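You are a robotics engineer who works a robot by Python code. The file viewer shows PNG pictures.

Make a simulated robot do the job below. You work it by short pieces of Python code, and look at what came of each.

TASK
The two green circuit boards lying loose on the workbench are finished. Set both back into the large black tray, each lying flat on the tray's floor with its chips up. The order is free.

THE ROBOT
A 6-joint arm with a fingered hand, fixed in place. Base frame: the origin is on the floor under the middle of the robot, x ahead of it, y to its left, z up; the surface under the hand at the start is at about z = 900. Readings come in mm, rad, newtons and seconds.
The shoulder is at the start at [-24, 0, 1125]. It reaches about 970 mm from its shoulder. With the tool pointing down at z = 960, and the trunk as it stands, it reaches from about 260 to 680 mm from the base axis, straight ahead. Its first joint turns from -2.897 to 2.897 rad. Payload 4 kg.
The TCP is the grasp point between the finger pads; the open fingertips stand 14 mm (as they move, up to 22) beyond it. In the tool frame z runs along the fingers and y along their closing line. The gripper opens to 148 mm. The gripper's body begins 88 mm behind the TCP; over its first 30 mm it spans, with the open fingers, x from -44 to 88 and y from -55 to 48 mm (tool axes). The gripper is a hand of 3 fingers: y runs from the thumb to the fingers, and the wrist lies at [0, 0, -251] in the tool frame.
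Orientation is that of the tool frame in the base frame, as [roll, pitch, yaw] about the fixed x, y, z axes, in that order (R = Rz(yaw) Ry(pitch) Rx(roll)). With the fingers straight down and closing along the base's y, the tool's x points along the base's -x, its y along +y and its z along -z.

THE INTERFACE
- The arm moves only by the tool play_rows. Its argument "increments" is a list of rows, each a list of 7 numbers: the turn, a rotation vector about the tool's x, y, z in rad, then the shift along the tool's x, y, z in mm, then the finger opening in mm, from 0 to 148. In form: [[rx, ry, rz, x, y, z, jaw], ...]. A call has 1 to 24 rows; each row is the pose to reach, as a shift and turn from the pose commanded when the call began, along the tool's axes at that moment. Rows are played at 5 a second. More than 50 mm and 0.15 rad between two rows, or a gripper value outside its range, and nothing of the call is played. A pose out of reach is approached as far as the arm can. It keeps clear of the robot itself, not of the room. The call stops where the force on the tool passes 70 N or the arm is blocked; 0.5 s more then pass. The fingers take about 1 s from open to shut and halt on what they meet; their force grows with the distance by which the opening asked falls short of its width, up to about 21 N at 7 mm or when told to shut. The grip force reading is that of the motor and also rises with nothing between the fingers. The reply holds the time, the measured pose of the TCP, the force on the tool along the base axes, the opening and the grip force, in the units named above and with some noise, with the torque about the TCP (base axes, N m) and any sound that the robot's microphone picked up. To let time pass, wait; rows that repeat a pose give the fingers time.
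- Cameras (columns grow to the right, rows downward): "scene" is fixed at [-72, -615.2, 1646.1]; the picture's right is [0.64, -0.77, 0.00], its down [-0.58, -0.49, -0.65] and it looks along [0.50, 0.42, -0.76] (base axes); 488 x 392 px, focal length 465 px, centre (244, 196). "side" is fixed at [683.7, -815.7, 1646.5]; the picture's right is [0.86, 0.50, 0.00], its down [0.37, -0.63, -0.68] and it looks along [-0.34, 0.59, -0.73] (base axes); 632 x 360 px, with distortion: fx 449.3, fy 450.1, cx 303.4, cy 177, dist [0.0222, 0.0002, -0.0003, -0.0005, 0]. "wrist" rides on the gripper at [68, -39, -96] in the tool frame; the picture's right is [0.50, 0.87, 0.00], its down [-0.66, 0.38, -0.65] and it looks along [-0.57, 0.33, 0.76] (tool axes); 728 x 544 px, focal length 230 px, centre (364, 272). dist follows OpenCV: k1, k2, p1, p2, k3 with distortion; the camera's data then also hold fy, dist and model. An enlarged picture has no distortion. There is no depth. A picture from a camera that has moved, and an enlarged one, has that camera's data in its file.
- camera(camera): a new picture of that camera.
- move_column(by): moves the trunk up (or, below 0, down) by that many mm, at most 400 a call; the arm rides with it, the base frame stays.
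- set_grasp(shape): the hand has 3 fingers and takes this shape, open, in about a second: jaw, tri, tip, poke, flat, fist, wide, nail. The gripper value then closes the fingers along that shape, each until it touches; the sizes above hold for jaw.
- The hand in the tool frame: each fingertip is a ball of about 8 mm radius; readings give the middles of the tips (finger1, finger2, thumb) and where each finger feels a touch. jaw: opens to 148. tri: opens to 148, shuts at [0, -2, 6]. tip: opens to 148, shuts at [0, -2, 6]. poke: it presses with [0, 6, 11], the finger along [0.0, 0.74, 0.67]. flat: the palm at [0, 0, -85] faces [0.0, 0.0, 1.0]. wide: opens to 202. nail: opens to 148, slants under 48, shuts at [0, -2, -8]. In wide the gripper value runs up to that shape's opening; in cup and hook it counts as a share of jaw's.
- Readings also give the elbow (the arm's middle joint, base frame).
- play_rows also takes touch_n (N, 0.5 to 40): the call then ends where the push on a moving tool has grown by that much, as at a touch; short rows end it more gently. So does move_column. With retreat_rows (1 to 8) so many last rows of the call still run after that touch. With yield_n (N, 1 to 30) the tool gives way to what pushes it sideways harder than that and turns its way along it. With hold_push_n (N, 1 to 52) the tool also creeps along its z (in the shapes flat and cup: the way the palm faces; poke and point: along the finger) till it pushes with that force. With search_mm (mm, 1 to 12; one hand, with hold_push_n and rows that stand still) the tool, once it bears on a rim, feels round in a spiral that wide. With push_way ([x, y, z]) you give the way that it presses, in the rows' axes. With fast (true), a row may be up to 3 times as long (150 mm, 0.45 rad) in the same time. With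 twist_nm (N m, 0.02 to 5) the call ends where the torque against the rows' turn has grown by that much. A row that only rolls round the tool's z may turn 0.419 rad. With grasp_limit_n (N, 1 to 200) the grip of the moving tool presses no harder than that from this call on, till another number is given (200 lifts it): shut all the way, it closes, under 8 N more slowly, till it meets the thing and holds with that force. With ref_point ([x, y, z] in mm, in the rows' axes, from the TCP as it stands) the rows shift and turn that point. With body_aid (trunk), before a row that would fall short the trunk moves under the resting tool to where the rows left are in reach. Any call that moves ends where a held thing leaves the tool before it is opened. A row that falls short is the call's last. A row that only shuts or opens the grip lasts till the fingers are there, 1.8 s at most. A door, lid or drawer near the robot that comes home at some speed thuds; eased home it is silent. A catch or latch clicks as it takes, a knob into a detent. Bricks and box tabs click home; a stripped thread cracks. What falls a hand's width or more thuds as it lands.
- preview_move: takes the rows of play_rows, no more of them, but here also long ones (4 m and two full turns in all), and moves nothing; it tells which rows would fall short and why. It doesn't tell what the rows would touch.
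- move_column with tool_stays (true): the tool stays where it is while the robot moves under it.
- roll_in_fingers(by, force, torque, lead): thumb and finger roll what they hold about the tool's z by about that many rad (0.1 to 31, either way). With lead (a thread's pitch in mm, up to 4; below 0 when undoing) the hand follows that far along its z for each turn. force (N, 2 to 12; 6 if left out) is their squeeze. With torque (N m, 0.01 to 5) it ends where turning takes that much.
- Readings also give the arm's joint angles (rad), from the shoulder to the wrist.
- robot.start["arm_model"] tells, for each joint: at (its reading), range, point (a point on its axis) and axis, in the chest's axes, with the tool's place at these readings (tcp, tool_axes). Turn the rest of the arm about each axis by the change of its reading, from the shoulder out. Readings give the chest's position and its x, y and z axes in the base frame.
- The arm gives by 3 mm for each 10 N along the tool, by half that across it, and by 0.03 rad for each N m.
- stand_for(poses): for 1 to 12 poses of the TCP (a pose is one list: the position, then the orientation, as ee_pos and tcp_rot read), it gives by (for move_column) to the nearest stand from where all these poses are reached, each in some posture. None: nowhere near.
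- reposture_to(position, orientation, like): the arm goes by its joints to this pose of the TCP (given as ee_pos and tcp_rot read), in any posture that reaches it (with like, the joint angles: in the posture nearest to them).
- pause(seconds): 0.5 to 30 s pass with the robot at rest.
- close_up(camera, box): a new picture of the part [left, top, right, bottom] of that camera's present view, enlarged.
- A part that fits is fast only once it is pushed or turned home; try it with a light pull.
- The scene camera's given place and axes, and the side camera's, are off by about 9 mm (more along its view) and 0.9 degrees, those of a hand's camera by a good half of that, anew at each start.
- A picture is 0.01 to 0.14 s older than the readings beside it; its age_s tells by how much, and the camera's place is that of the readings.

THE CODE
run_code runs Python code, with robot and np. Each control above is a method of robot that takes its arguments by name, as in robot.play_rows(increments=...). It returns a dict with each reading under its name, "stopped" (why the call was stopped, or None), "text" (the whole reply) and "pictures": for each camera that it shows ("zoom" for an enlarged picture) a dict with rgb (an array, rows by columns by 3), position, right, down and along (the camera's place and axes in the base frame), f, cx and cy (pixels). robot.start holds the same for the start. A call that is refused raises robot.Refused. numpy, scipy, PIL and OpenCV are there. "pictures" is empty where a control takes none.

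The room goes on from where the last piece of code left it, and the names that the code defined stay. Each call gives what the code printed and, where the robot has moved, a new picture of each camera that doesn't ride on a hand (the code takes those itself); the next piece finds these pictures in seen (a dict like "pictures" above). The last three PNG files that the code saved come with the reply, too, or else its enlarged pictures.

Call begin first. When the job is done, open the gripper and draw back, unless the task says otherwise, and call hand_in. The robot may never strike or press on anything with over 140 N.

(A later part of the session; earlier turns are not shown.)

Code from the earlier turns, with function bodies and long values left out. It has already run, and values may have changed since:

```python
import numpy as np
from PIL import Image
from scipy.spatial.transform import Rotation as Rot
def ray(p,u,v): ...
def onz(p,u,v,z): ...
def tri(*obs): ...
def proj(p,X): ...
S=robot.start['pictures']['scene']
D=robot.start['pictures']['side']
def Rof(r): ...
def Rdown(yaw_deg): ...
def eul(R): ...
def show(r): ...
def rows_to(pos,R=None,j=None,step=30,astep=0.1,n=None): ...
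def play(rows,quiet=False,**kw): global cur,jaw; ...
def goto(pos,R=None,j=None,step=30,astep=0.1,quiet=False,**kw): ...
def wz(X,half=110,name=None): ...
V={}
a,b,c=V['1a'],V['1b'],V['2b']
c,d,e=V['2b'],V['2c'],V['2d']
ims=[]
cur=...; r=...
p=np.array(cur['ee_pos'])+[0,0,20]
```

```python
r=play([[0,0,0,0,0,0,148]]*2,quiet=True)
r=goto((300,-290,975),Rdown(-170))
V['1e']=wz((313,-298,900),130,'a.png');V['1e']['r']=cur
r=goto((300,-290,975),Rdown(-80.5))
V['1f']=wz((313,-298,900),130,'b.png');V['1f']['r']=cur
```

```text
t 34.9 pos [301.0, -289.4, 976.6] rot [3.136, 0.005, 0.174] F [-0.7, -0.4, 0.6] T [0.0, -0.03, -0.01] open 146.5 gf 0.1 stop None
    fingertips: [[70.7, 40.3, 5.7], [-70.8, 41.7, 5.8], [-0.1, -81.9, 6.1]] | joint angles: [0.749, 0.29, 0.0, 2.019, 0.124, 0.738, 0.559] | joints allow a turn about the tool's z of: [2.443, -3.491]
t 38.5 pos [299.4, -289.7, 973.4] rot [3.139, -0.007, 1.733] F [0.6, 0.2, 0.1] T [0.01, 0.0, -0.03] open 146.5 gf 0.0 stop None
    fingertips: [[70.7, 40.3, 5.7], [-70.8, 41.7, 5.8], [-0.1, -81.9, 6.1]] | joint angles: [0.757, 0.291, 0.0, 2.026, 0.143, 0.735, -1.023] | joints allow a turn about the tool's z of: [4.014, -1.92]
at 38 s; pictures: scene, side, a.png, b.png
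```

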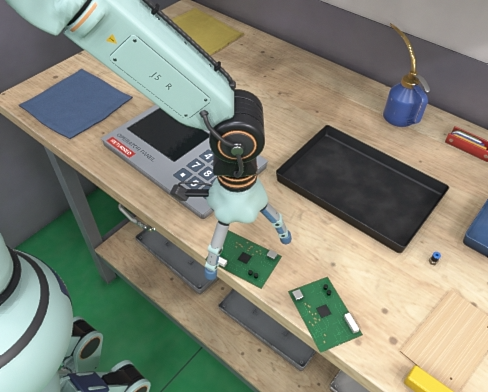

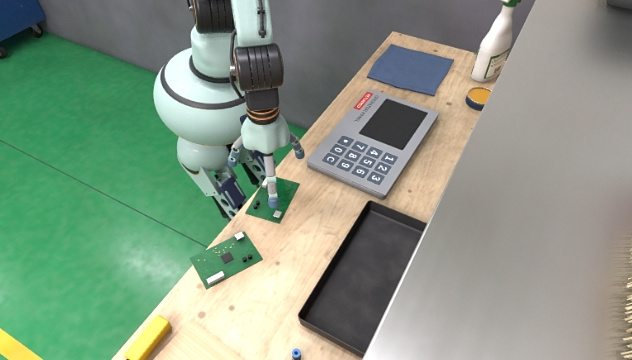

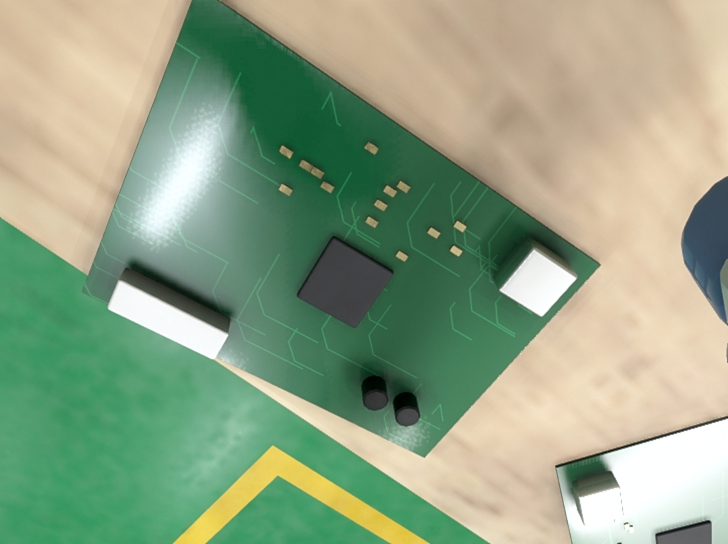

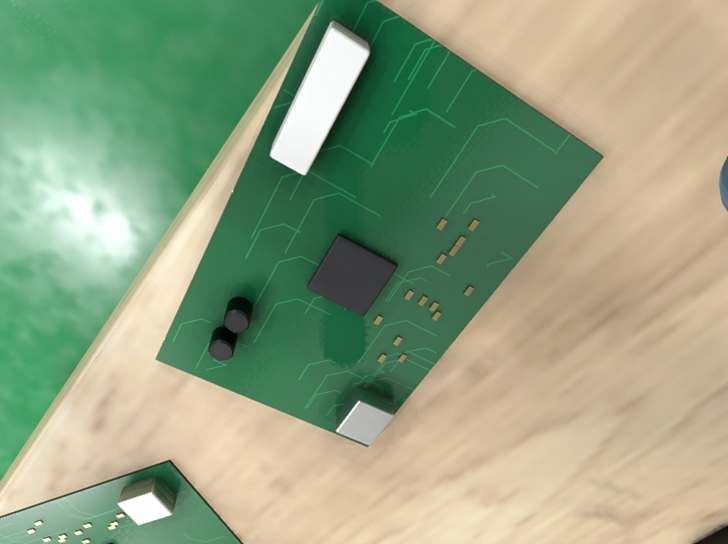

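```python
from scipy.optimize import least_squares
# board frame corners: A=(+u,+v) connector corner, B=(-u,+v), C=(-u,-v) socket corner, Dd=(+u,-v)
CO={'A':(60,40),'B':(-60,40),'C':(-60,-40),'D':(60,-40)}
obs=[('1a',1,'B',168,26),('1a',1,'C',64,385),('1a',1,'D',469,534),('1a',1,'A',641,245),
('1b',1,'B',178,81),('1b',1,'C',118,352),('1b',1,'D',461,455),('1b',1,'A',597,249),
('2b',1,'B',706,369),('2b',1,'C',570,524),('2b',2,'D',378,24),('2b',2,'C',560,379),('2b',2,'B',352,474),('2b',2,'A',122,206),
('2c',2,'D',382,122),('2c',2,'C',517,340),('2c',2,'B',349,398),('2c',2,'A',174,234),('2c',1,'C',520,430),
('1e',1,'C',600,264),('1e',1,'B',424,457),('1e',1,'A',82,291),('1e',2,'C',556,465),
('1f',1,'D',603,156),('1f',1,'B',156,359),('1f',1,'C',368,447),('1f',2,'C',170,461)]
def fix(p,c):
    M=np.array([p['right'],p['down'],p['along']]).T
    M2=M@Rot.from_rotvec(c[3:6]).as_matrix()
    q=dict(p);q['position']=p['position']+M@c[:3];q['right'],q['down'],q['along']=M2.T
    return q
def bp(b,uv,z,s=1):
    x,y,t=b;return np.array([x+s*(uv[0]*np.cos(t)-uv[1]*np.sin(t)),y+s*(uv[0]*np.sin(t)+uv[1]*np.cos(t)),z])
def res(x):
    out=[]
    for k,n,cn,u,v in obs:
        q=fix(V[k],x[:6]);X=bp(x[6:9] if n==1 else x[9:12],CO[cn],x[12],x[13])
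        out+=list((proj(q,X)-[u,v])/q['f']*np.linalg.norm(X-q['position'])/0.5)
    return np.r_[out,x[:3]/4,x[3:6]/0.008,(x[12]-901.6)/3,(x[13]-1)/0.02]
s=least_squares(res,[0]*6+[313,-299,1.737,317,-474,-2.055,901.6,1])
print(np.round(s.x,4).tolist(),np.sqrt(np.mean(s.fun**2)))
CAL=s.x[:6];B1=s.x[6:9];B2=s.x[9:12]
def tob(b,X):
    d=X[:2]-b[:2];t=b[2];return np.array([d[0]*np.cos(t)+d[1]*np.sin(t),-d[0]*np.sin(t)+d[1]*np.cos(t),X[2]])
F={k:fix(v,CAL) for k,v in V.items()}
for o in [(('1a',490,199),('1b',466,227),('1e',108,308),('1f',271,157)),]:pass
for o in [[('1b',468,226),('1e',215,358),('1f',271,157)],[('1b',452,259),('1e',227,333),('1f',304,175)],[('1b',555,297),('1e',119,281),('1f',368,52)],[('1b',573,266),('1e',108,308),('1f',333,31)]]:
    X,e=tri(*[(F[k],u,v) for k,u,v in o]);print(X,e,tob(B1,X))
for p,q in zip([(149,235),(176,221),(249,306),(222,322)],[(196,260),(218,251),(273,305),(252,313)]):
    X,e=tri((F['2b'],*p),(F['2c'],*q));print(X,e,tob(B2,X))
```

```text
[3.1295, 0.4836, -0.8797, 0.0045, 0.0004, 0.0074, 310.9487, -295.1774, 1.7284, 314.5695, -471.3068, -2.0587, 901.427, 1.0012] 0.692107054900721
[ 272.58 -281.25  909.68] [0.4, 0.5, 0.5] [ 19.78  35.71 909.68]
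[ 281.68 -279.47  910.07] [0.5, 0.7, 0.4] [ 20.11  26.44 910.07]
[ 276.44 -248.16  910.9 ] [0.3, 0.3, 0.5] [ 51.85  26.7  910.9 ]
[ 267.48 -249.8   910.42] [0.6, 0.5, 0.9] [ 51.64  35.8  910.42]
[ 321.75 -533.79  910.08] [0.1, 0.1] [ 51.83  35.63 910.08]
[ 314.7  -528.92  909.7 ] [0.1, 0.1] [ 50.83  27.12 909.7 ]
[ 327.06 -501.79  912.02] [0.2, 0.2] [ 21.08  25.32 912.02]
[ 336.47 -505.95  910.43] [0.0, 0.0] [ 20.33  35.59 910.43]
at 38 s; pictures: none, as the robot has not moved
```

```python
def settle(pos,R,j=None,n=2,tol=0.6):
    for i in range(n):
        if np.linalg.norm(np.array(cur['ee_pos'])-pos)<tol and np.linalg.norm(Rot.from_matrix(Rof(cur).T@R).as_rotvec())<0.004:break
        rows=rows_to(pos,R,j);play(rows+[rows[-1]],quiet=True)
    show(cur)
def tips(r=None):
    r=r or cur
    return np.array(r['ee_pos'])+np.array(r['fingertips'])@Rof(r).T
G1=bp(B1,(35.8,31.1-4.2),940);R1=Rdown(np.degrees(B1[2])-180)
goto(G1+[0,0,20],R1,j=36,quiet=True)
goto(G1-[0,0,8],R1,step=10,quiet=True);settle(G1-[0,0,8],R1)
print(G1,[tob(B1,t) for t in tips()])
z=wz(G1-[0,0,30],110,'a.png')
u,v=proj(S,G1-[0,0,20]);Image.fromarray(robot.close_up(camera='scene',box=[int(u-45),int(v-40),int(u+45),int(v+30)])['pictures']['zoom']['rgb']).save('b.png')
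u,v=proj(D,G1-[0,0,20]);Image.fromarray(robot.close_up(camera='side',box=[int(u-55),int(v-35),int(u+55),int(v+30)])['pictures']['zoom']['rgb']).save('c.png')
```

```text
t 41.9 pos [278.7, -264.7, 932.0] rot [-3.137, -0.005, 1.731] F [0.2, 0.4, -0.3] T [-0.01, -0.02, -0.02] open 34.3 gf 0.1 stop None
    fingertips: [[21.4, 13.1, 5.3], [-22.3, 13.0, 5.9], [-0.6, -26.1, 6.1]] | joint angles: [0.735, 0.316, 0.0, 2.155, 0.161, 0.586, -1.026] | joints allow a turn about the tool's z of: [4.014, -1.92]
[ 278.76 -264.04  940.  ] [array([ 56.62,  14.04, 926.75]), array([ 12.93,  14.03, 925.93]), array([ 34.53,  53.19, 926.02])]
at 42 s; pictures: scene, side, a.png, b.png, c.png
```

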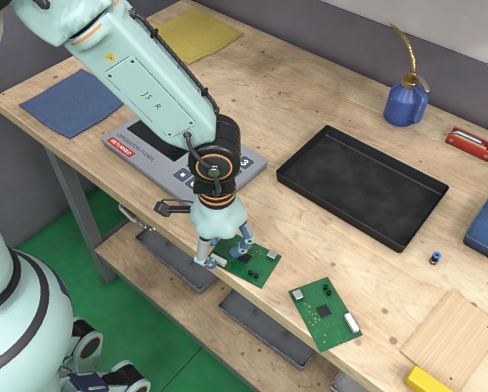

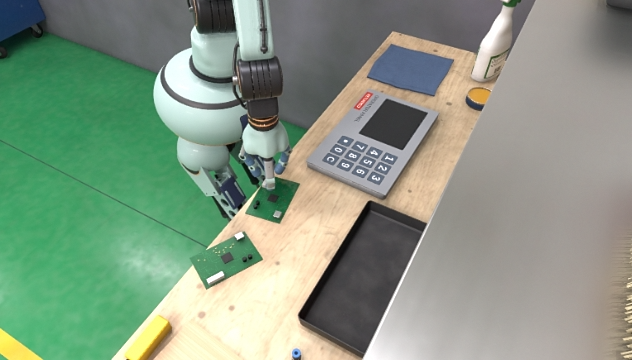

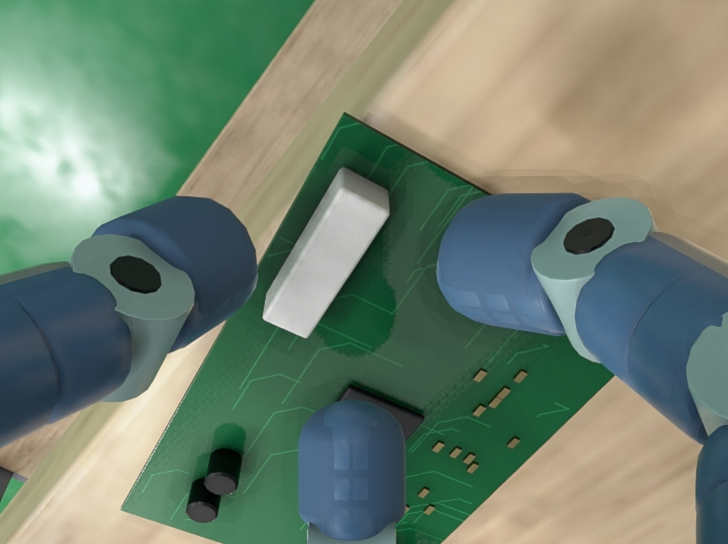

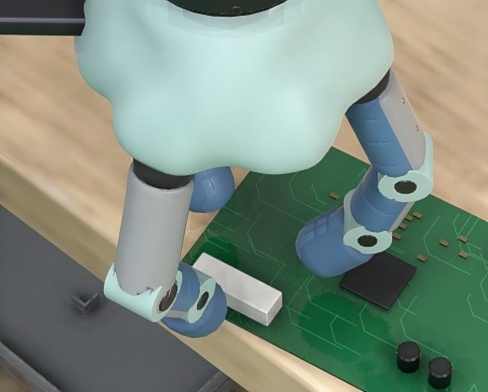

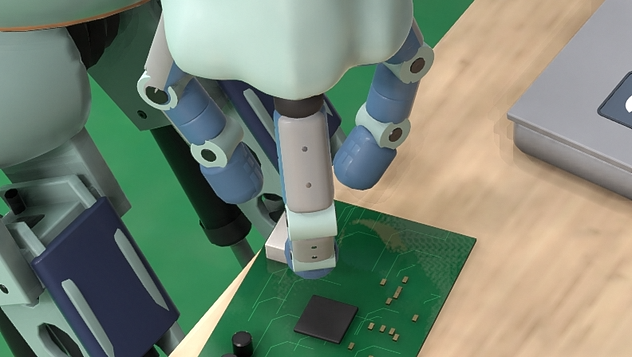

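```python
q=fix(z,CAL)
print([tob(B1,onz(q,*p,910.2)) for p in [(343,176),(389,208),(306,338),(263,318)]],tob(B1,onz(q,344,113,901.5)))
play([[0,0,0,0,0,0,28]]*2,quiet=True)
P=G1.copy();P[2]=920
goto(P,R1,step=6,touch_n=3)
P[2]=912
r=goto(P,R1,step=1,touch_n=1.5)
r=robot.pause(seconds=0.6);cur=r;show(r)
print([tob(B1,t) for t in tips()])
z=wz(G1-[0,0,30],110,'a.png')
u,v=proj(S,G1-[0,0,20]);Image.fromarray(robot.close_up(camera='scene',box=[int(u-45),int(v-40),int(u+45),int(v+30)])['pictures']['zoom']['rgb']).save('b.png')
```

```text
[array([ 52.62,  37.41, 910.2 ]), array([ 51.36,  27.59, 910.2 ]), array([ 18.77,  27.28, 910.2 ]), array([ 18.99,  36.73, 910.2 ])] [ 59.14  41.01 901.5 ]
t 44.0 pos [279.3, -263.1, 919.2] rot [-3.141, 0.001, 1.722] F [0.7, -0.4, -0.5] T [0.0, 0.01, 0.01] open 28.8 gf 0.1 stop None
    fingertips: [[18.9, 10.7, 4.8], [-18.8, 10.7, 4.9], [-0.1, -21.4, 6.7]] | joint angles: [0.728, 0.339, 0.0, 2.171, 0.171, 0.538, -1.023] | joints allow a turn about the tool's z of: [4.014, -1.92]
t 45.7 pos [279.2, -263.1, 915.9] rot [-3.141, 0.001, 1.722] F [0.7, -0.2, 2.3] T [-0.02, -0.02, 0.0] open 28.0 gf 0.1 stop stopped in row 6: the force on the tool changed by as much as was asked; the commanded pose now lies on the row's line, as far along as the tool got
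    fingertips: [[18.5, 11.2, 6.0], [-19.2, 10.9, 6.0], [-0.1, -21.4, 6.7]] | touch: [[18.3, 9.2, 14.5], [-17.0, 11.3, 14.7], -] | joint angles: [0.73, 0.346, 0.0, 2.171, 0.175, 0.531, -1.028] | joints allow a turn about the tool's z of: [4.014, -1.92] | stopped in row 6: the force on the tool changed by as much as was asked; the commanded pose now lies on the row's line, as far along as the tool got
t 46.3 pos [279.2, -263.1, 915.8] rot [-3.141, 0.001, 1.722] F [-0.3, 0.4, 1.5] T [0.02, -0.02, 0.01] open 28.0 gf 0.1 stop None
    mean force: [0.16, 0.22, 1.98] | fingertips: [[18.5, 11.2, 6.0], [-19.2, 10.9, 6.0], [-0.1, -21.4, 6.7]] | touch: [[18.0, 11.3, 14.8], [-16.7, 11.4, 14.9], -] | joint angles: [0.73, 0.346, 0.0, 2.171, 0.173, 0.531, -1.028]
[array([ 55.09,  15.  , 909.77]), array([ 17.39,  15.55, 909.81]), array([ 36.69,  47.72, 909.11])]
at 46 s; pictures: scene, side, a.png, b.png
```

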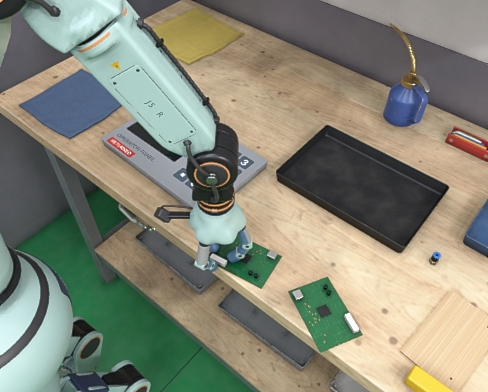

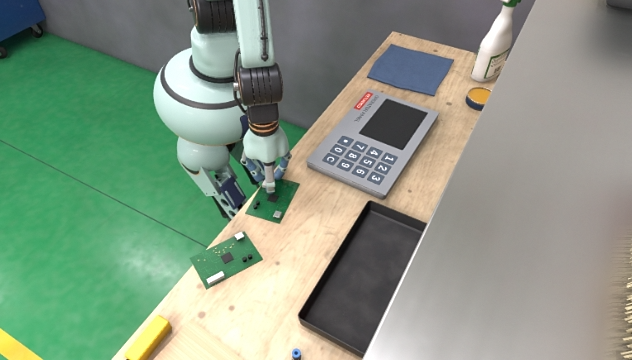

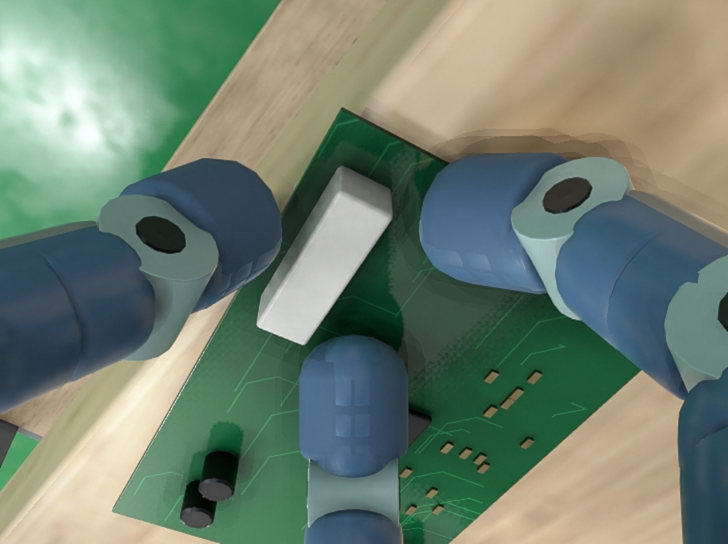

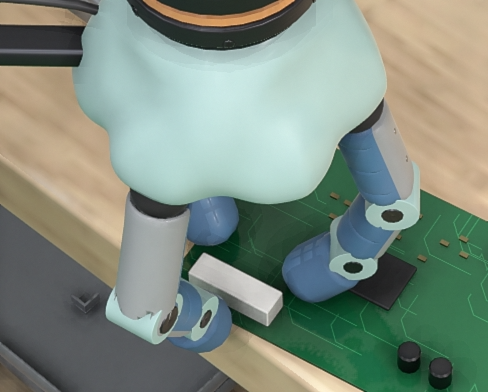

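```python
r=play([[0,0,0,0,0,-0.4,28],[0,0,0,0,0,-0.4,22],[0,0,0,0,0,-0.4,0],[0,0,0,0,0,-0.4,0],[0,0,0,0,0,-0.4,0]],grasp_limit_n=7)
def look(name1='a.png',name2='b.png',name3=None,half=130):
    p=np.array(cur['ee_pos'])
    z=wz(p-[0,0,12],half,name1)
    u,v=proj(S,p-[0,0,10]);Image.fromarray(robot.close_up(camera='scene',box=[int(u-55),int(v-45),int(u+55),int(v+45)])['pictures']['zoom']['rgb']).save(name2)
    if name3:
        u,v=proj(D,p-[0,0,10]);Image.fromarray(robot.close_up(camera='side',box=[int(u-75),int(v-45),int(u+75),int(v+45)])['pictures']['zoom']['rgb']).save(name3)
    return z
z=look()
```

```text
t 48.1 pos [280.3, -265.2, 916.6] rot [-3.141, 0.001, 1.722] F [0.3, 0.3, 0.1] T [-0.02, 0.02, 0.0] open 21.1 gf 6.8 stop None
    mean force: [-0.27, -0.23, 0.87] | fingertips: [[8.1, 5.6, 2.3], [-8.0, 6.0, 1.9], [-0.2, -15.4, 3.9]] | touch: [[7.1, 1.5, 6.6], [-8.3, 1.8, 7.1], [0.2, -9.5, 6.5]] | joint angles: [0.73, 0.346, 0.0, 2.168, 0.173, 0.534, -1.026] | joints allow a turn about the tool's z of: [4.014, -1.92]
at 48 s; pictures: scene, side, a.png, b.png
```

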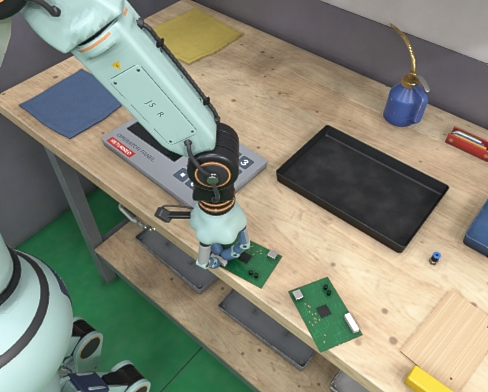

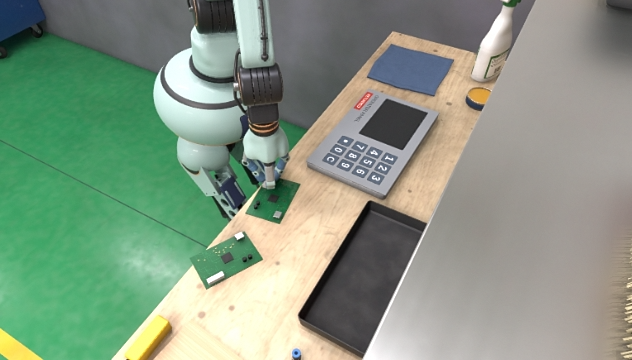

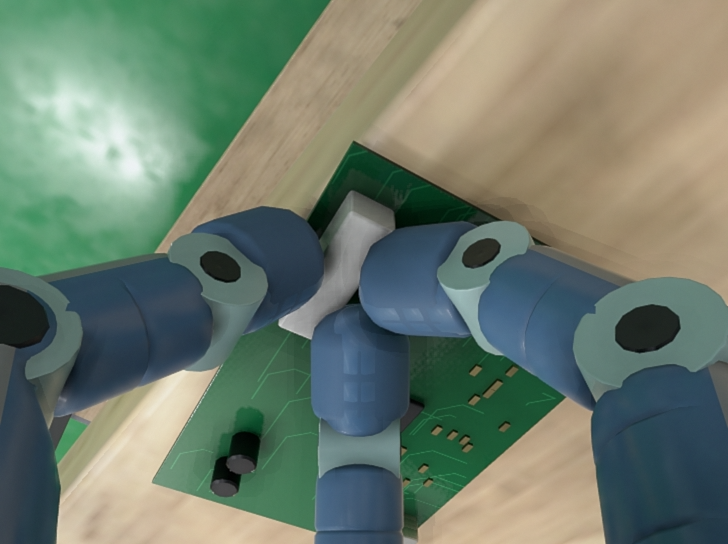

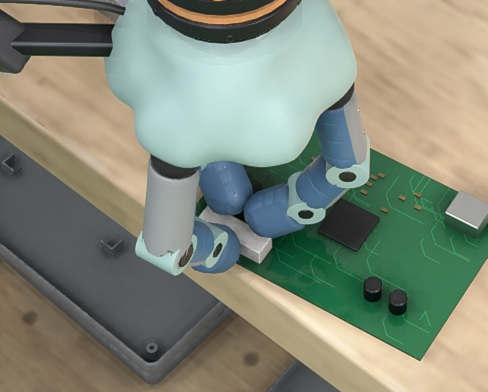

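```python
play([[0,0,0,0,0,0,28]]*3)
P=np.array(cur['ee_pos']);P[2]=965
goto(P,R1,step=12,quiet=True)
cur=robot.set_grasp(shape='nail');jaw=148
z=wz((311,-295,901),140,'a.png');V['1g']=z
q=fix(z,CAL);print([proj(q,bp(B1,CO[k],901.5)) for k in 'ABCD'])
play([[0,0,0,0,0,0,26]]*3)
```

```text
t 49.3 pos [280.4, -265.2, 916.3] rot [-3.141, 0.001, 1.722] F [-0.8, 0.5, 0.3] T [0.01, -0.01, 0.01] open 28.2 gf 0.0 stop None
    mean force: [-0.17, -0.08, 0.62] | fingertips: [[18.8, 11.2, 6.6], [-19.1, 10.7, 5.6], [0.3, -21.5, 5.6]] | joint angles: [0.73, 0.347, 0.0, 2.168, 0.173, 0.532, -1.026] | joints allow a turn about the tool's z of: [4.014, -1.92]
[array([337.64,  55.5 ]), array([182.16, 345.45]), array([366.87, 414.52]), array([568.64, 192.25])]
t 54.9 pos [279.8, -263.8, 965.7] rot [3.14, 0.001, 1.732] F [0.2, 0.3, 0.1] T [-0.01, 0.03, -0.01] open 24.8 gf 0.1 stop None
    mean force: [0.04, 0.01, -0.06] | fingertips: [[18.1, 9.7, -7.8], [-18.1, 9.8, -7.5], [-0.1, -20.5, -7.6]] | joint angles: [0.74, 0.241, 0.0, 2.143, 0.143, 0.663, -1.011] | joints allow a turn about the tool's z of: [4.014, -1.92]
at 55 s; pictures: scene, side, a.png
```

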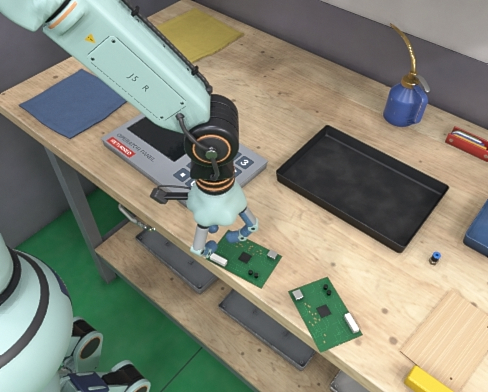

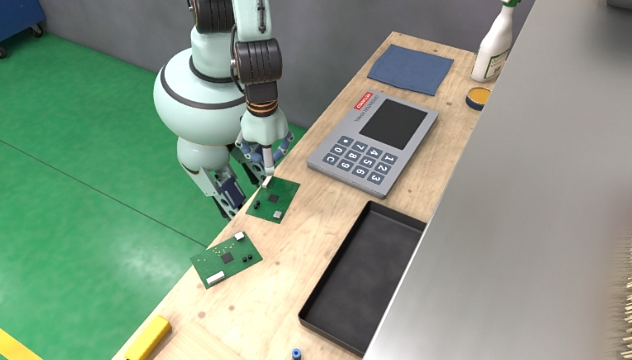

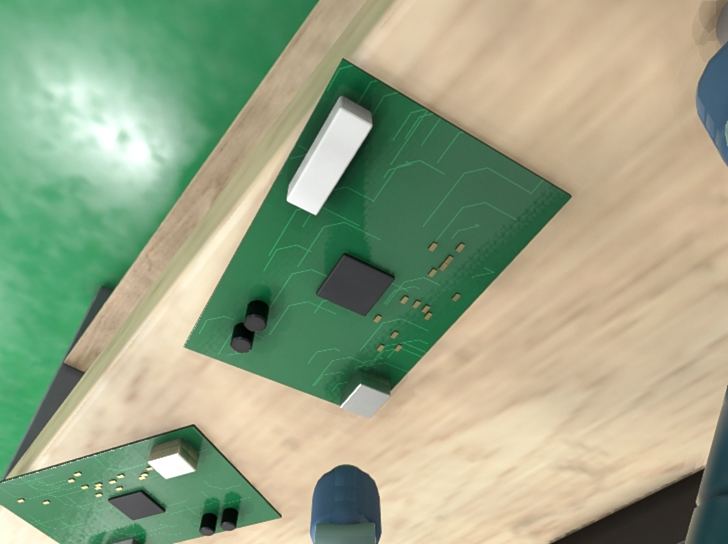

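```python
def fitb(q,pts,z0,b0):
    f=lambda b:np.concatenate([proj(q,bp(b,CO[k],z0))-np.array(p) for k,p in pts.items()])
    s=least_squares(f,b0);print('fit',np.round(s.x,3).tolist(),np.abs(s.fun).max());return s.x
B1=fitb(q,{'A':(343,59),'B':(184,347),'D':(572,196)},901.5,B1)
G1=bp(B1,(35.8,31.1-4.2),912);R1=Rdown(np.degrees(B1[2])-180)
goto(G1+[0,0,8],R1,step=12,quiet=True);settle(G1,R1)
P=G1.copy();P[2]=898
r=goto(P,R1,step=1.2,touch_n=1.5)
r=robot.pause(seconds=0.6);cur=r;show(r)
print([tob(B1,t) for t in tips()])
z=look()
```

```text
fit [312.283, -295.277, 1.723] 0.5447581984795988
t 56.8 pos [280.5, -263.5, 912.3] rot [-3.139, 0.001, 1.724] F [0.5, -0.5, 1.2] T [0.0, -0.02, 0.01] open 25.6 gf 0.0 stop None
    fingertips: [[18.1, 9.7, -7.8], [-18.2, 10.7, -7.9], [-0.1, -20.5, -7.6]] | joint angles: [0.726, 0.358, 0.0, 2.168, 0.175, 0.524, -1.025] | joints allow a turn about the tool's z of: [4.014, -1.92]
t 59.7 pos [279.3, -264.0, 900.3] rot [-3.141, 0.001, 1.724] F [-1.1, 0.1, -0.1] T [-0.03, -0.02, -0.01] open 26.2 gf 0.0 stop stopped in row 12: the force on the tool changed by as much as was asked; the commanded pose now lies on the row's line, as far along as the tool got
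    fingertips: [[18.2, 10.6, -7.8], [-18.2, 10.7, -7.9], [-0.1, -20.5, -7.6]] | touch: [[18.4, 11.1, -1.1], -, -] | joint angles: [0.726, 0.384, 0.0, 2.171, 0.183, 0.494, -1.037] | joints allow a turn about the tool's z of: [4.014, -1.92] | stopped in row 12: the force on the tool changed by as much as was asked; the commanded pose now lies on the row's line, as far along as the tool got
t 60.3 pos [279.3, -263.9, 900.6] rot [-3.141, -0.001, 1.724] F [0.2, 0.0, 1.8] T [0.04, -0.04, -0.04] open 26.0 gf 0.0 stop None
    mean force: [-0.05, 0.0, 1.08] | fingertips: [[18.2, 10.6, -7.8], [-18.2, 10.7, -7.9], [-0.1, -20.5, -7.6]] | touch: [[16.0, 8.0, 0.7], -, -] | joint angles: [0.726, 0.382, 0.0, 2.171, 0.183, 0.496, -1.037]
[array([ 54.21,  17.28, 908.41]), array([ 17.81,  17.13, 908.48]), array([ 35.86,  48.36, 908.21])]
at 60 s; pictures: scene, side, a.png, b.png
```

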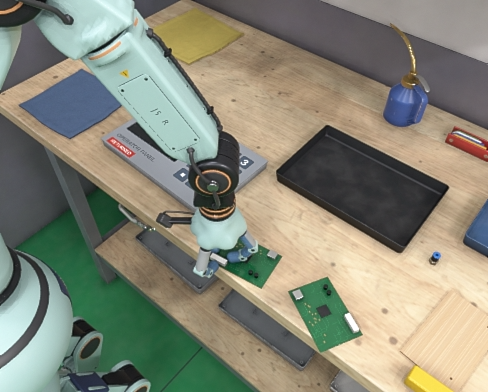

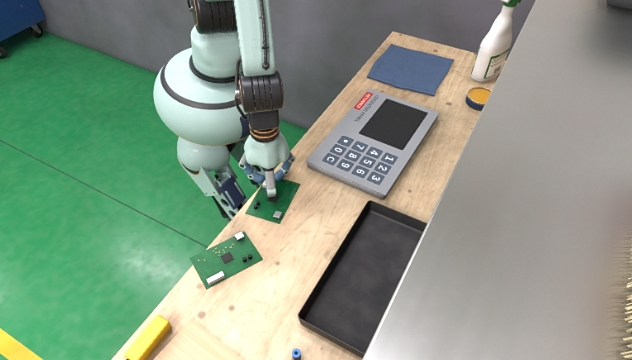

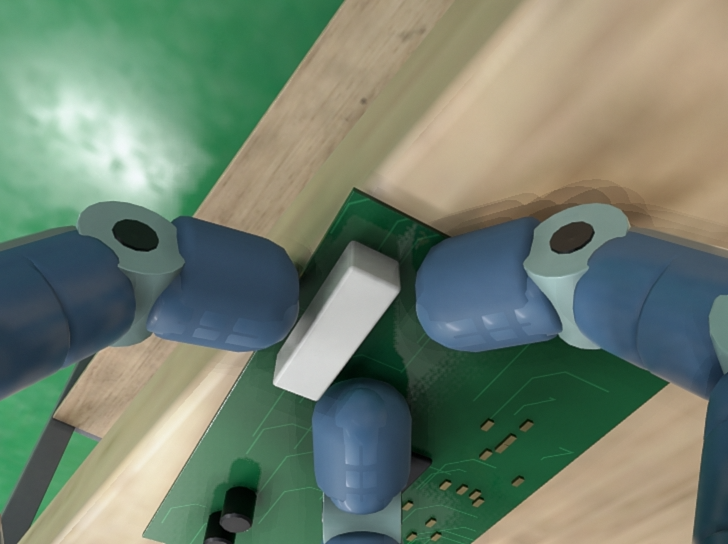

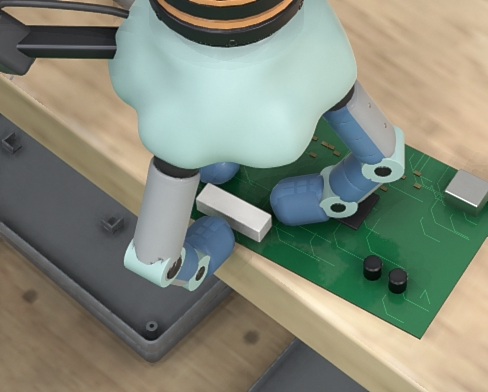

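```python
r=play([[0,0,0,0,0,0,0]]*4,grasp_limit_n=6,hold_push_n=2)
print([tob(B1,t) for t in tips()])
z=look()
```

```text
t 62.0 pos [280.2, -264.5, 900.7] rot [-3.139, 0.001, 1.725] F [0.0, 0.8, 0.9] T [0.01, -0.01, 0.04] open 10.5 gf 5.7 stop None
    mean force: [-0.11, -0.61, 1.32] | fingertips: [[6.2, 4.4, -9.3], [-6.1, 4.6, -9.1], [0.1, -17.9, -8.9]] | touch: [-, -, [0.0, -12.0, -7.5]] | joint angles: [0.724, 0.382, 0.0, 2.173, 0.183, 0.492, -1.037] | joints allow a turn about the tool's z of: [4.014, -1.92]
[array([ 41.49,  22.65, 909.98]), array([ 29.19,  22.42, 909.79]), array([ 35.34,  44.94, 909.65])]
at 62 s; pictures: scene, side, a.png, b.png
```

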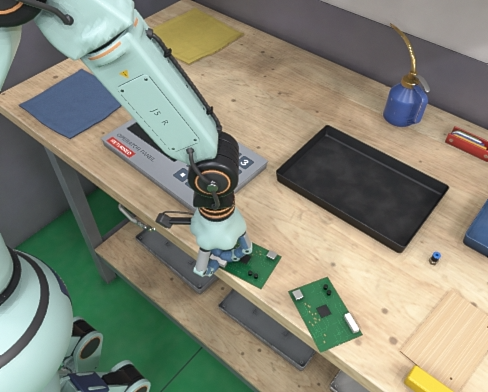

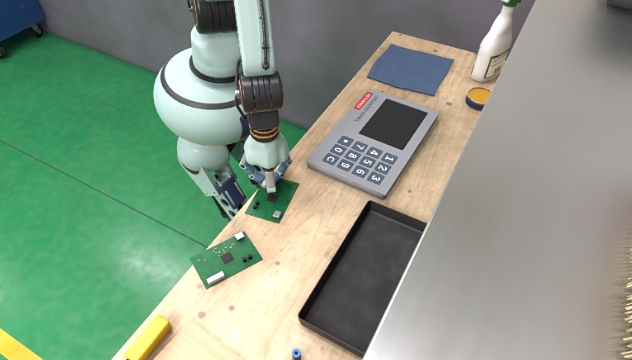

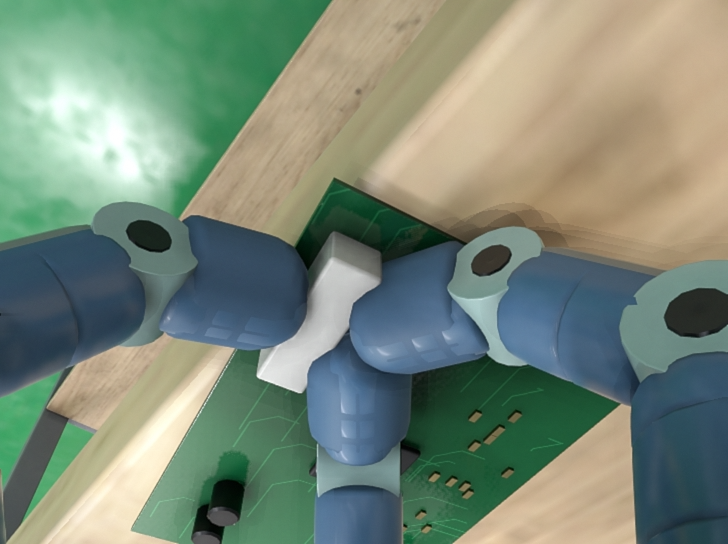

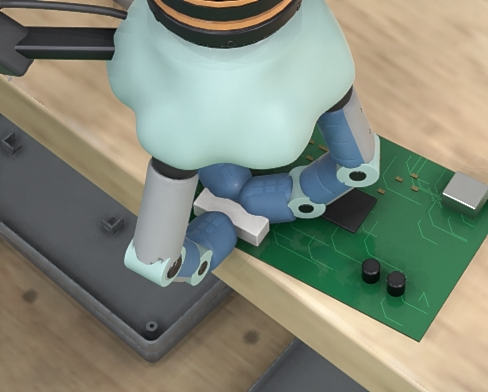

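```python
r=play([[0,0,0,0,0,0,0]]*4,grasp_limit_n=14)
z=look()
```

```text
t 62.9 pos [280.3, -264.5, 900.8] rot [-3.141, 0.001, 1.725] F [-0.5, -0.1, 0.3] T [0.03, -0.04, -0.01] open 8.4 gf 13.9 stop None
    mean force: [0.3, 0.04, 0.59] | fingertips: [[6.3, 5.0, -8.5], [-6.1, 4.6, -9.1], [-0.3, -17.4, -8.2]] | touch: [-, -, [-0.2, -11.5, -8.6]] | joint angles: [0.726, 0.382, 0.0, 2.175, 0.187, 0.492, -1.038] | joints allow a turn about the tool's z of: [4.014, -1.92]
at 63 s; pictures: scene, side, a.png, b.png
```

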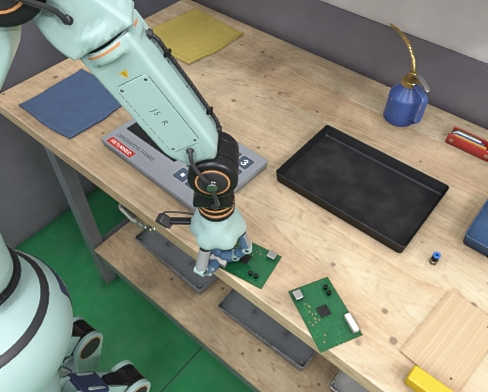

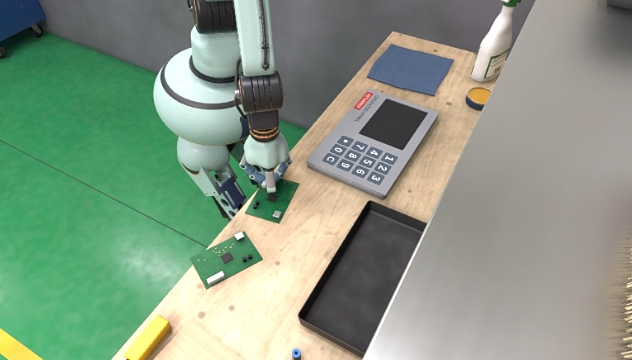

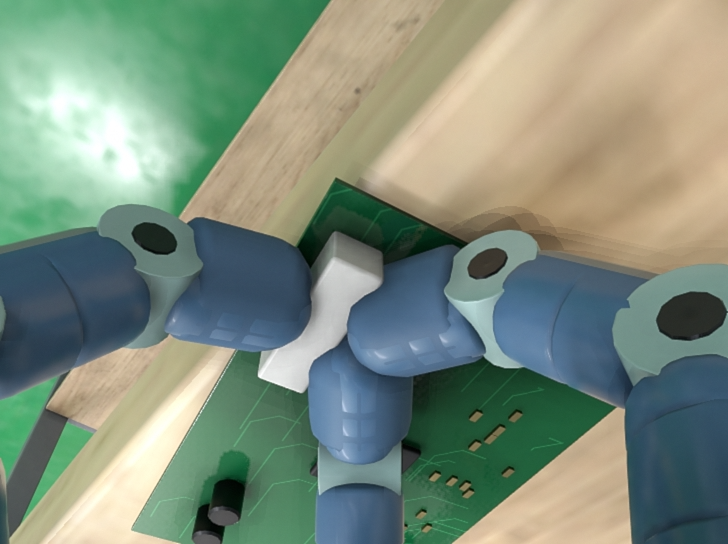

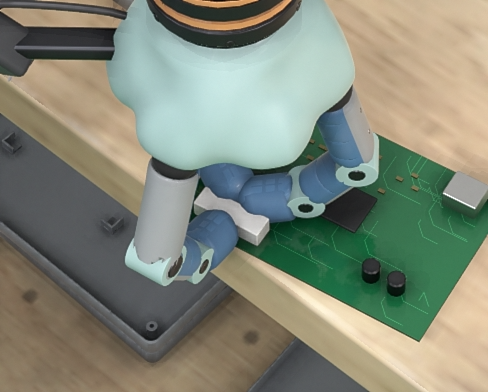

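```python
zg=z
r=play([[0,0,0,0,0,-k,0] for k in (1,2,4,6,8,8,8,8)])
z=look(name3='c.png')
```

```text
t 64.6 pos [278.6, -264.6, 907.6] rot [-3.139, -0.001, 1.724] F [-0.4, 0.4, -0.2] T [0.02, 0.0, 0.03] open 8.0 gf 14.3 stop None
    mean force: [0.16, -0.25, -0.51] | fingertips: [[6.3, 5.0, -8.5], [-5.6, 5.4, -7.9], [-0.3, -17.2, -8.2]] | touch: [-, -, [0.1, -12.5, -5.6]] | joint angles: [0.726, 0.368, 0.0, 2.169, 0.178, 0.511, -1.03] | joints allow a turn about the tool's z of: [4.014, -1.92]
at 65 s; pictures: scene, side, a.png, b.png, c.png
```

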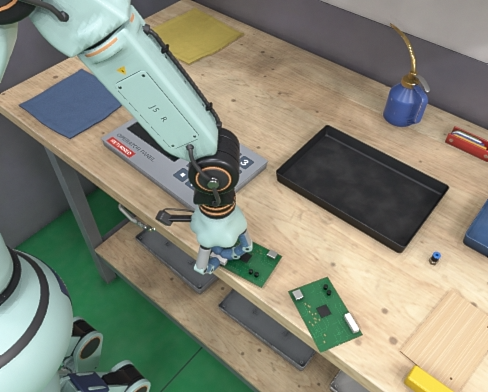

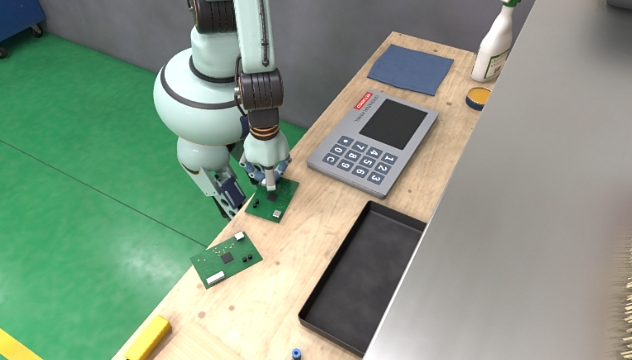

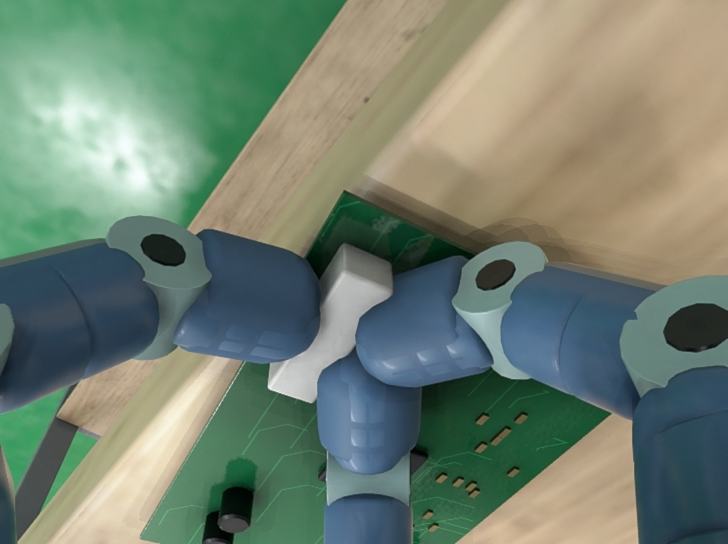

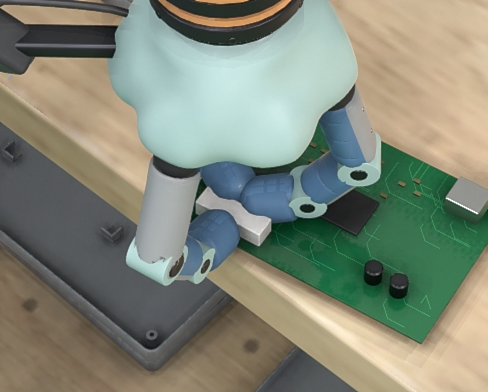

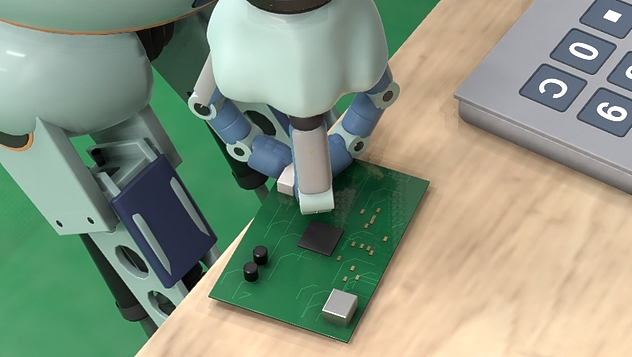

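```python
r=goto(np.array(cur['ee_pos'])+[0,0,10],R1,step=4,quiet=True)
r=goto((340,-265,925),R1,step=8)
r=robot.pause(seconds=1.0);cur=r;show(r)
def wfull(name,box=(194,170,534,424)):
    z=robot.close_up(camera='wrist',box=list(box))['pictures']['zoom'];Image.fromarray(z['rgb']).save(name);return z
z=look(name3='c.png');zh=wfull('a.png')
```

```text
t 67.1 pos [306.0, -265.5, 920.6] rot [3.133, 0.003, 1.725] F [0.2, 0.2, 0.0] T [0.04, -0.01, 0.0] open 0.0 gf 1.8 stop stopped in row 5: the held thing left the tool; the commanded pose is now the measured one
    fingertips: [[6.6, 3.8, -6.4], [-6.4, 1.9, -5.6], [-0.5, -10.0, -7.5]] | joint angles: [0.696, 0.365, 0.0, 2.105, 0.164, 0.569, -0.983] | joints allow a turn about the tool's z of: [4.014, -1.92] | stopped in row 5: the held thing left the tool; the commanded pose is now the measured one
t 68.1 pos [306.0, -265.4, 920.5] rot [3.133, 0.003, 1.725] F [0.7, -0.4, 0.1] T [-0.02, -0.01, 0.0] open 0.0 gf 13.7 stop None
    mean force: [-0.01, -0.11, 0.0] | fingertips: [[5.0, 1.2, -7.0], [-5.7, 2.7, -7.9], [0.0, -8.3, -8.6]] | joint angles: [0.696, 0.365, 0.0, 2.105, 0.164, 0.569, -0.983]
at 68 s; pictures: scene, side, b.png, c.png, a.png
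```

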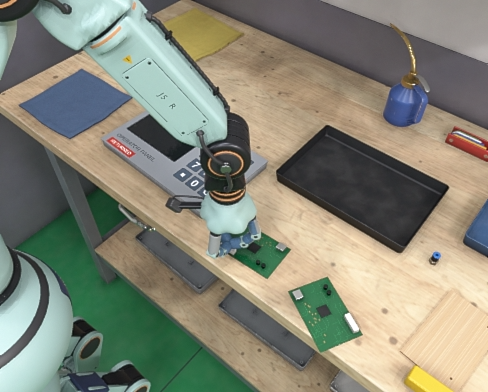

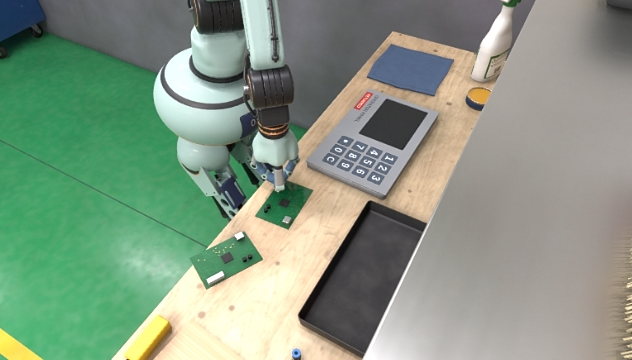

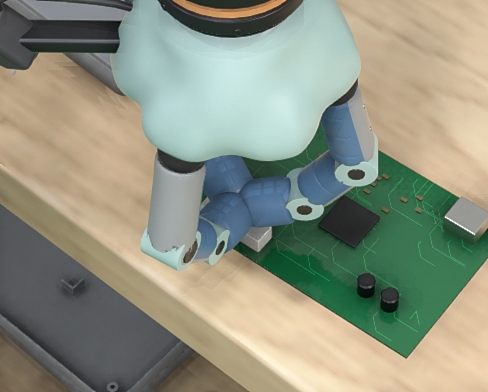

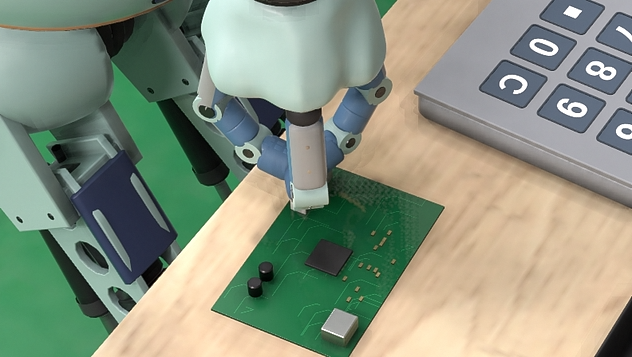

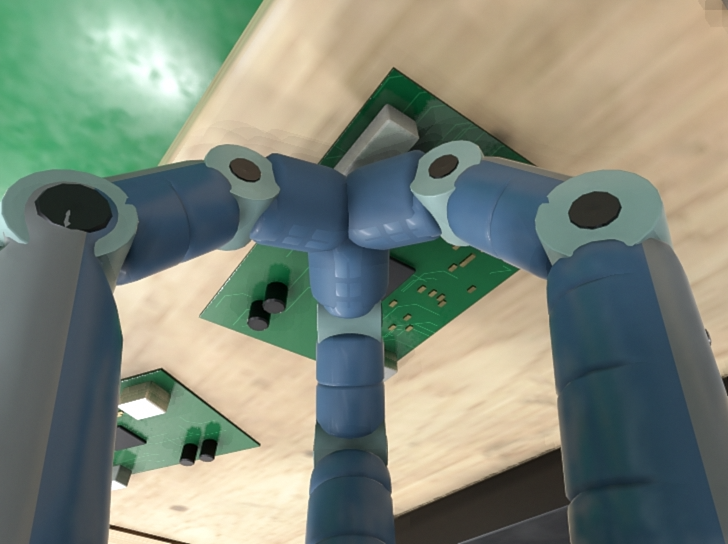

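```python
goto((306,-265,975),R1,j=26,step=15,quiet=True)
goto((325,-285,975),Rdown(3),j=148)
z=wz((335,-295,901),130,'a.png');V['1h']=z
```

```text
t 72.7 pos [326.7, -285.2, 974.4] rot [3.137, -0.003, -3.093] F [-0.5, 0.8, 0.8] T [0.02, 0.05, 0.01] open 146.9 gf 0.0 stop None
    fingertips: [[71.1, 40.9, 6.1], [-71.3, 40.9, 5.8], [0.0, -82.2, 5.3]] | joint angles: [0.705, 0.323, 0.0, 1.962, 0.126, 0.763, -2.41] | joints allow a turn about the tool's z of: [5.411, -0.524]
at 73 s; pictures: scene, side, a.png
```

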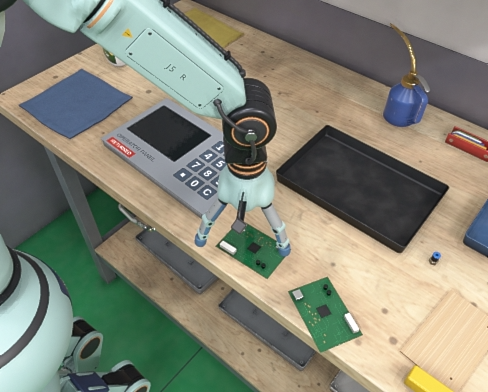

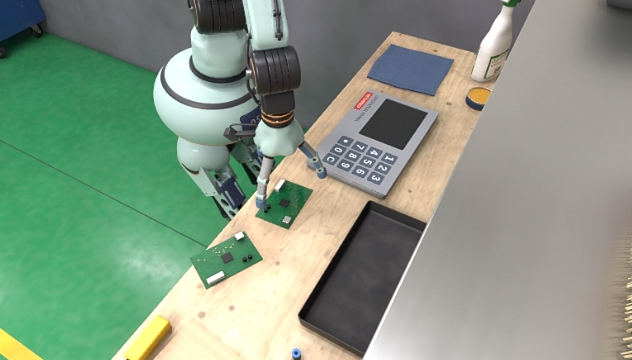

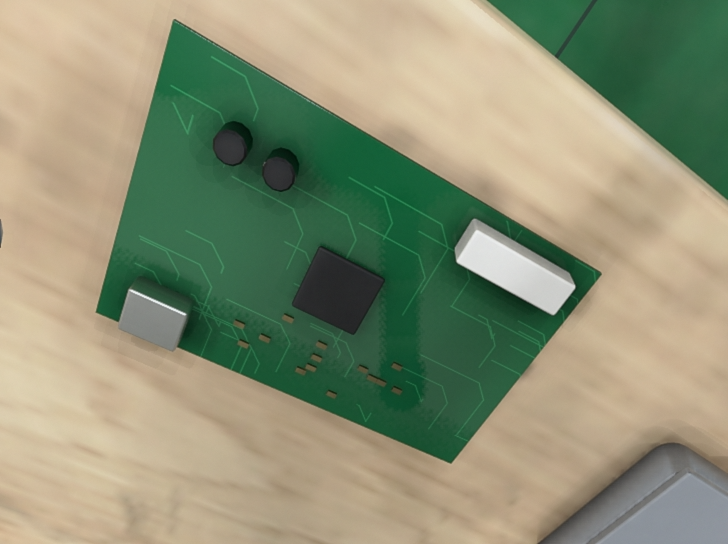

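```python
q=fix(z,CAL)
B1=fitb(q,{'A':(602,273),'B':(174,20),'C':(96,312),'D':(451,463)},901.5,B1)
print('keypad corner',onz(q,675,445,905))
play([[0,0,0,0,0,0,25]]*3,quiet=True,grasp_limit_n=200)
G1=bp(B1,(26.5,31.1),914);R1=Rdown(np.degrees(B1[2])-90)
goto(G1+[0,0,10],R1,step=12,quiet=True);settle(G1,R1)
P=G1.copy();P[2]=896
r=goto(P,R1,step=1.2,touch_n=2.5)
r=robot.pause(seconds=0.6);cur=r;show(r)
print([tob(B1,t) for t in tips()])
z=look()
```

```text
fit [340.275, -294.319, 1.626] 0.6817691620411779
keypad corner [ 328.13 -175.11  905.  ]
t 78.2 pos [308.7, -270.5, 913.3] rot [3.141, -0.002, -3.089] F [0.3, 0.1, 0.4] T [-0.03, 0.02, -0.02] open 24.4 gf 0.1 stop None
    fingertips: [[18.9, 9.4, -7.5], [-17.7, 9.8, -7.7], [-0.3, -19.9, -8.2]] | joint angles: [0.693, 0.394, 0.0, 2.082, 0.159, 0.569, -2.445] | joints allow a turn about the tool's z of: [5.411, -0.524]
t 81.4 pos [306.9, -268.8, 901.2] rot [3.141, -0.002, -3.089] F [0.1, -1.5, 1.5] T [-0.01, -0.01, 0.01] open 24.5 gf 0.0 stop stopped in row 14: the force on the tool changed by as much as was asked; the commanded pose now lies on the row's line, as far along as the tool got
    fingertips: [[18.9, 9.4, -7.5], [-17.7, 9.8, -7.7], [-0.3, -19.9, -8.2]] | touch: [-, [-16.6, 8.9, 0.4], -] | joint angles: [0.693, 0.421, 0.0, 2.087, 0.168, 0.538, -2.456] | joints allow a turn about the tool's z of: [5.411, -0.524] | stopped in row 14: the force on the tool changed by as much as was asked; the commanded pose now lies on the row's line, as far along as the tool got
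t 82.0 pos [306.9, -268.8, 901.2] rot [3.141, -0.002, -3.089] F [-0.4, -1.0, 0.4] T [-0.04, -0.05, 0.0] open 24.5 gf 0.2 stop None
    mean force: [0.46, -0.06, 0.8] | fingertips: [[18.9, 9.4, -7.5], [-17.7, 9.8, -7.7], [-0.3, -19.9, -8.2]] | touch: [-, [-16.3, 8.9, 0.5], -] | joint angles: [0.693, 0.421, 0.0, 2.087, 0.168, 0.538, -2.456]
[array([ 36.77,  50.77, 908.74]), array([ 37.07,  14.17, 908.87]), array([  7.42,  31.65, 909.39])]
at 82 s; pictures: scene, side, a.png, b.png
```

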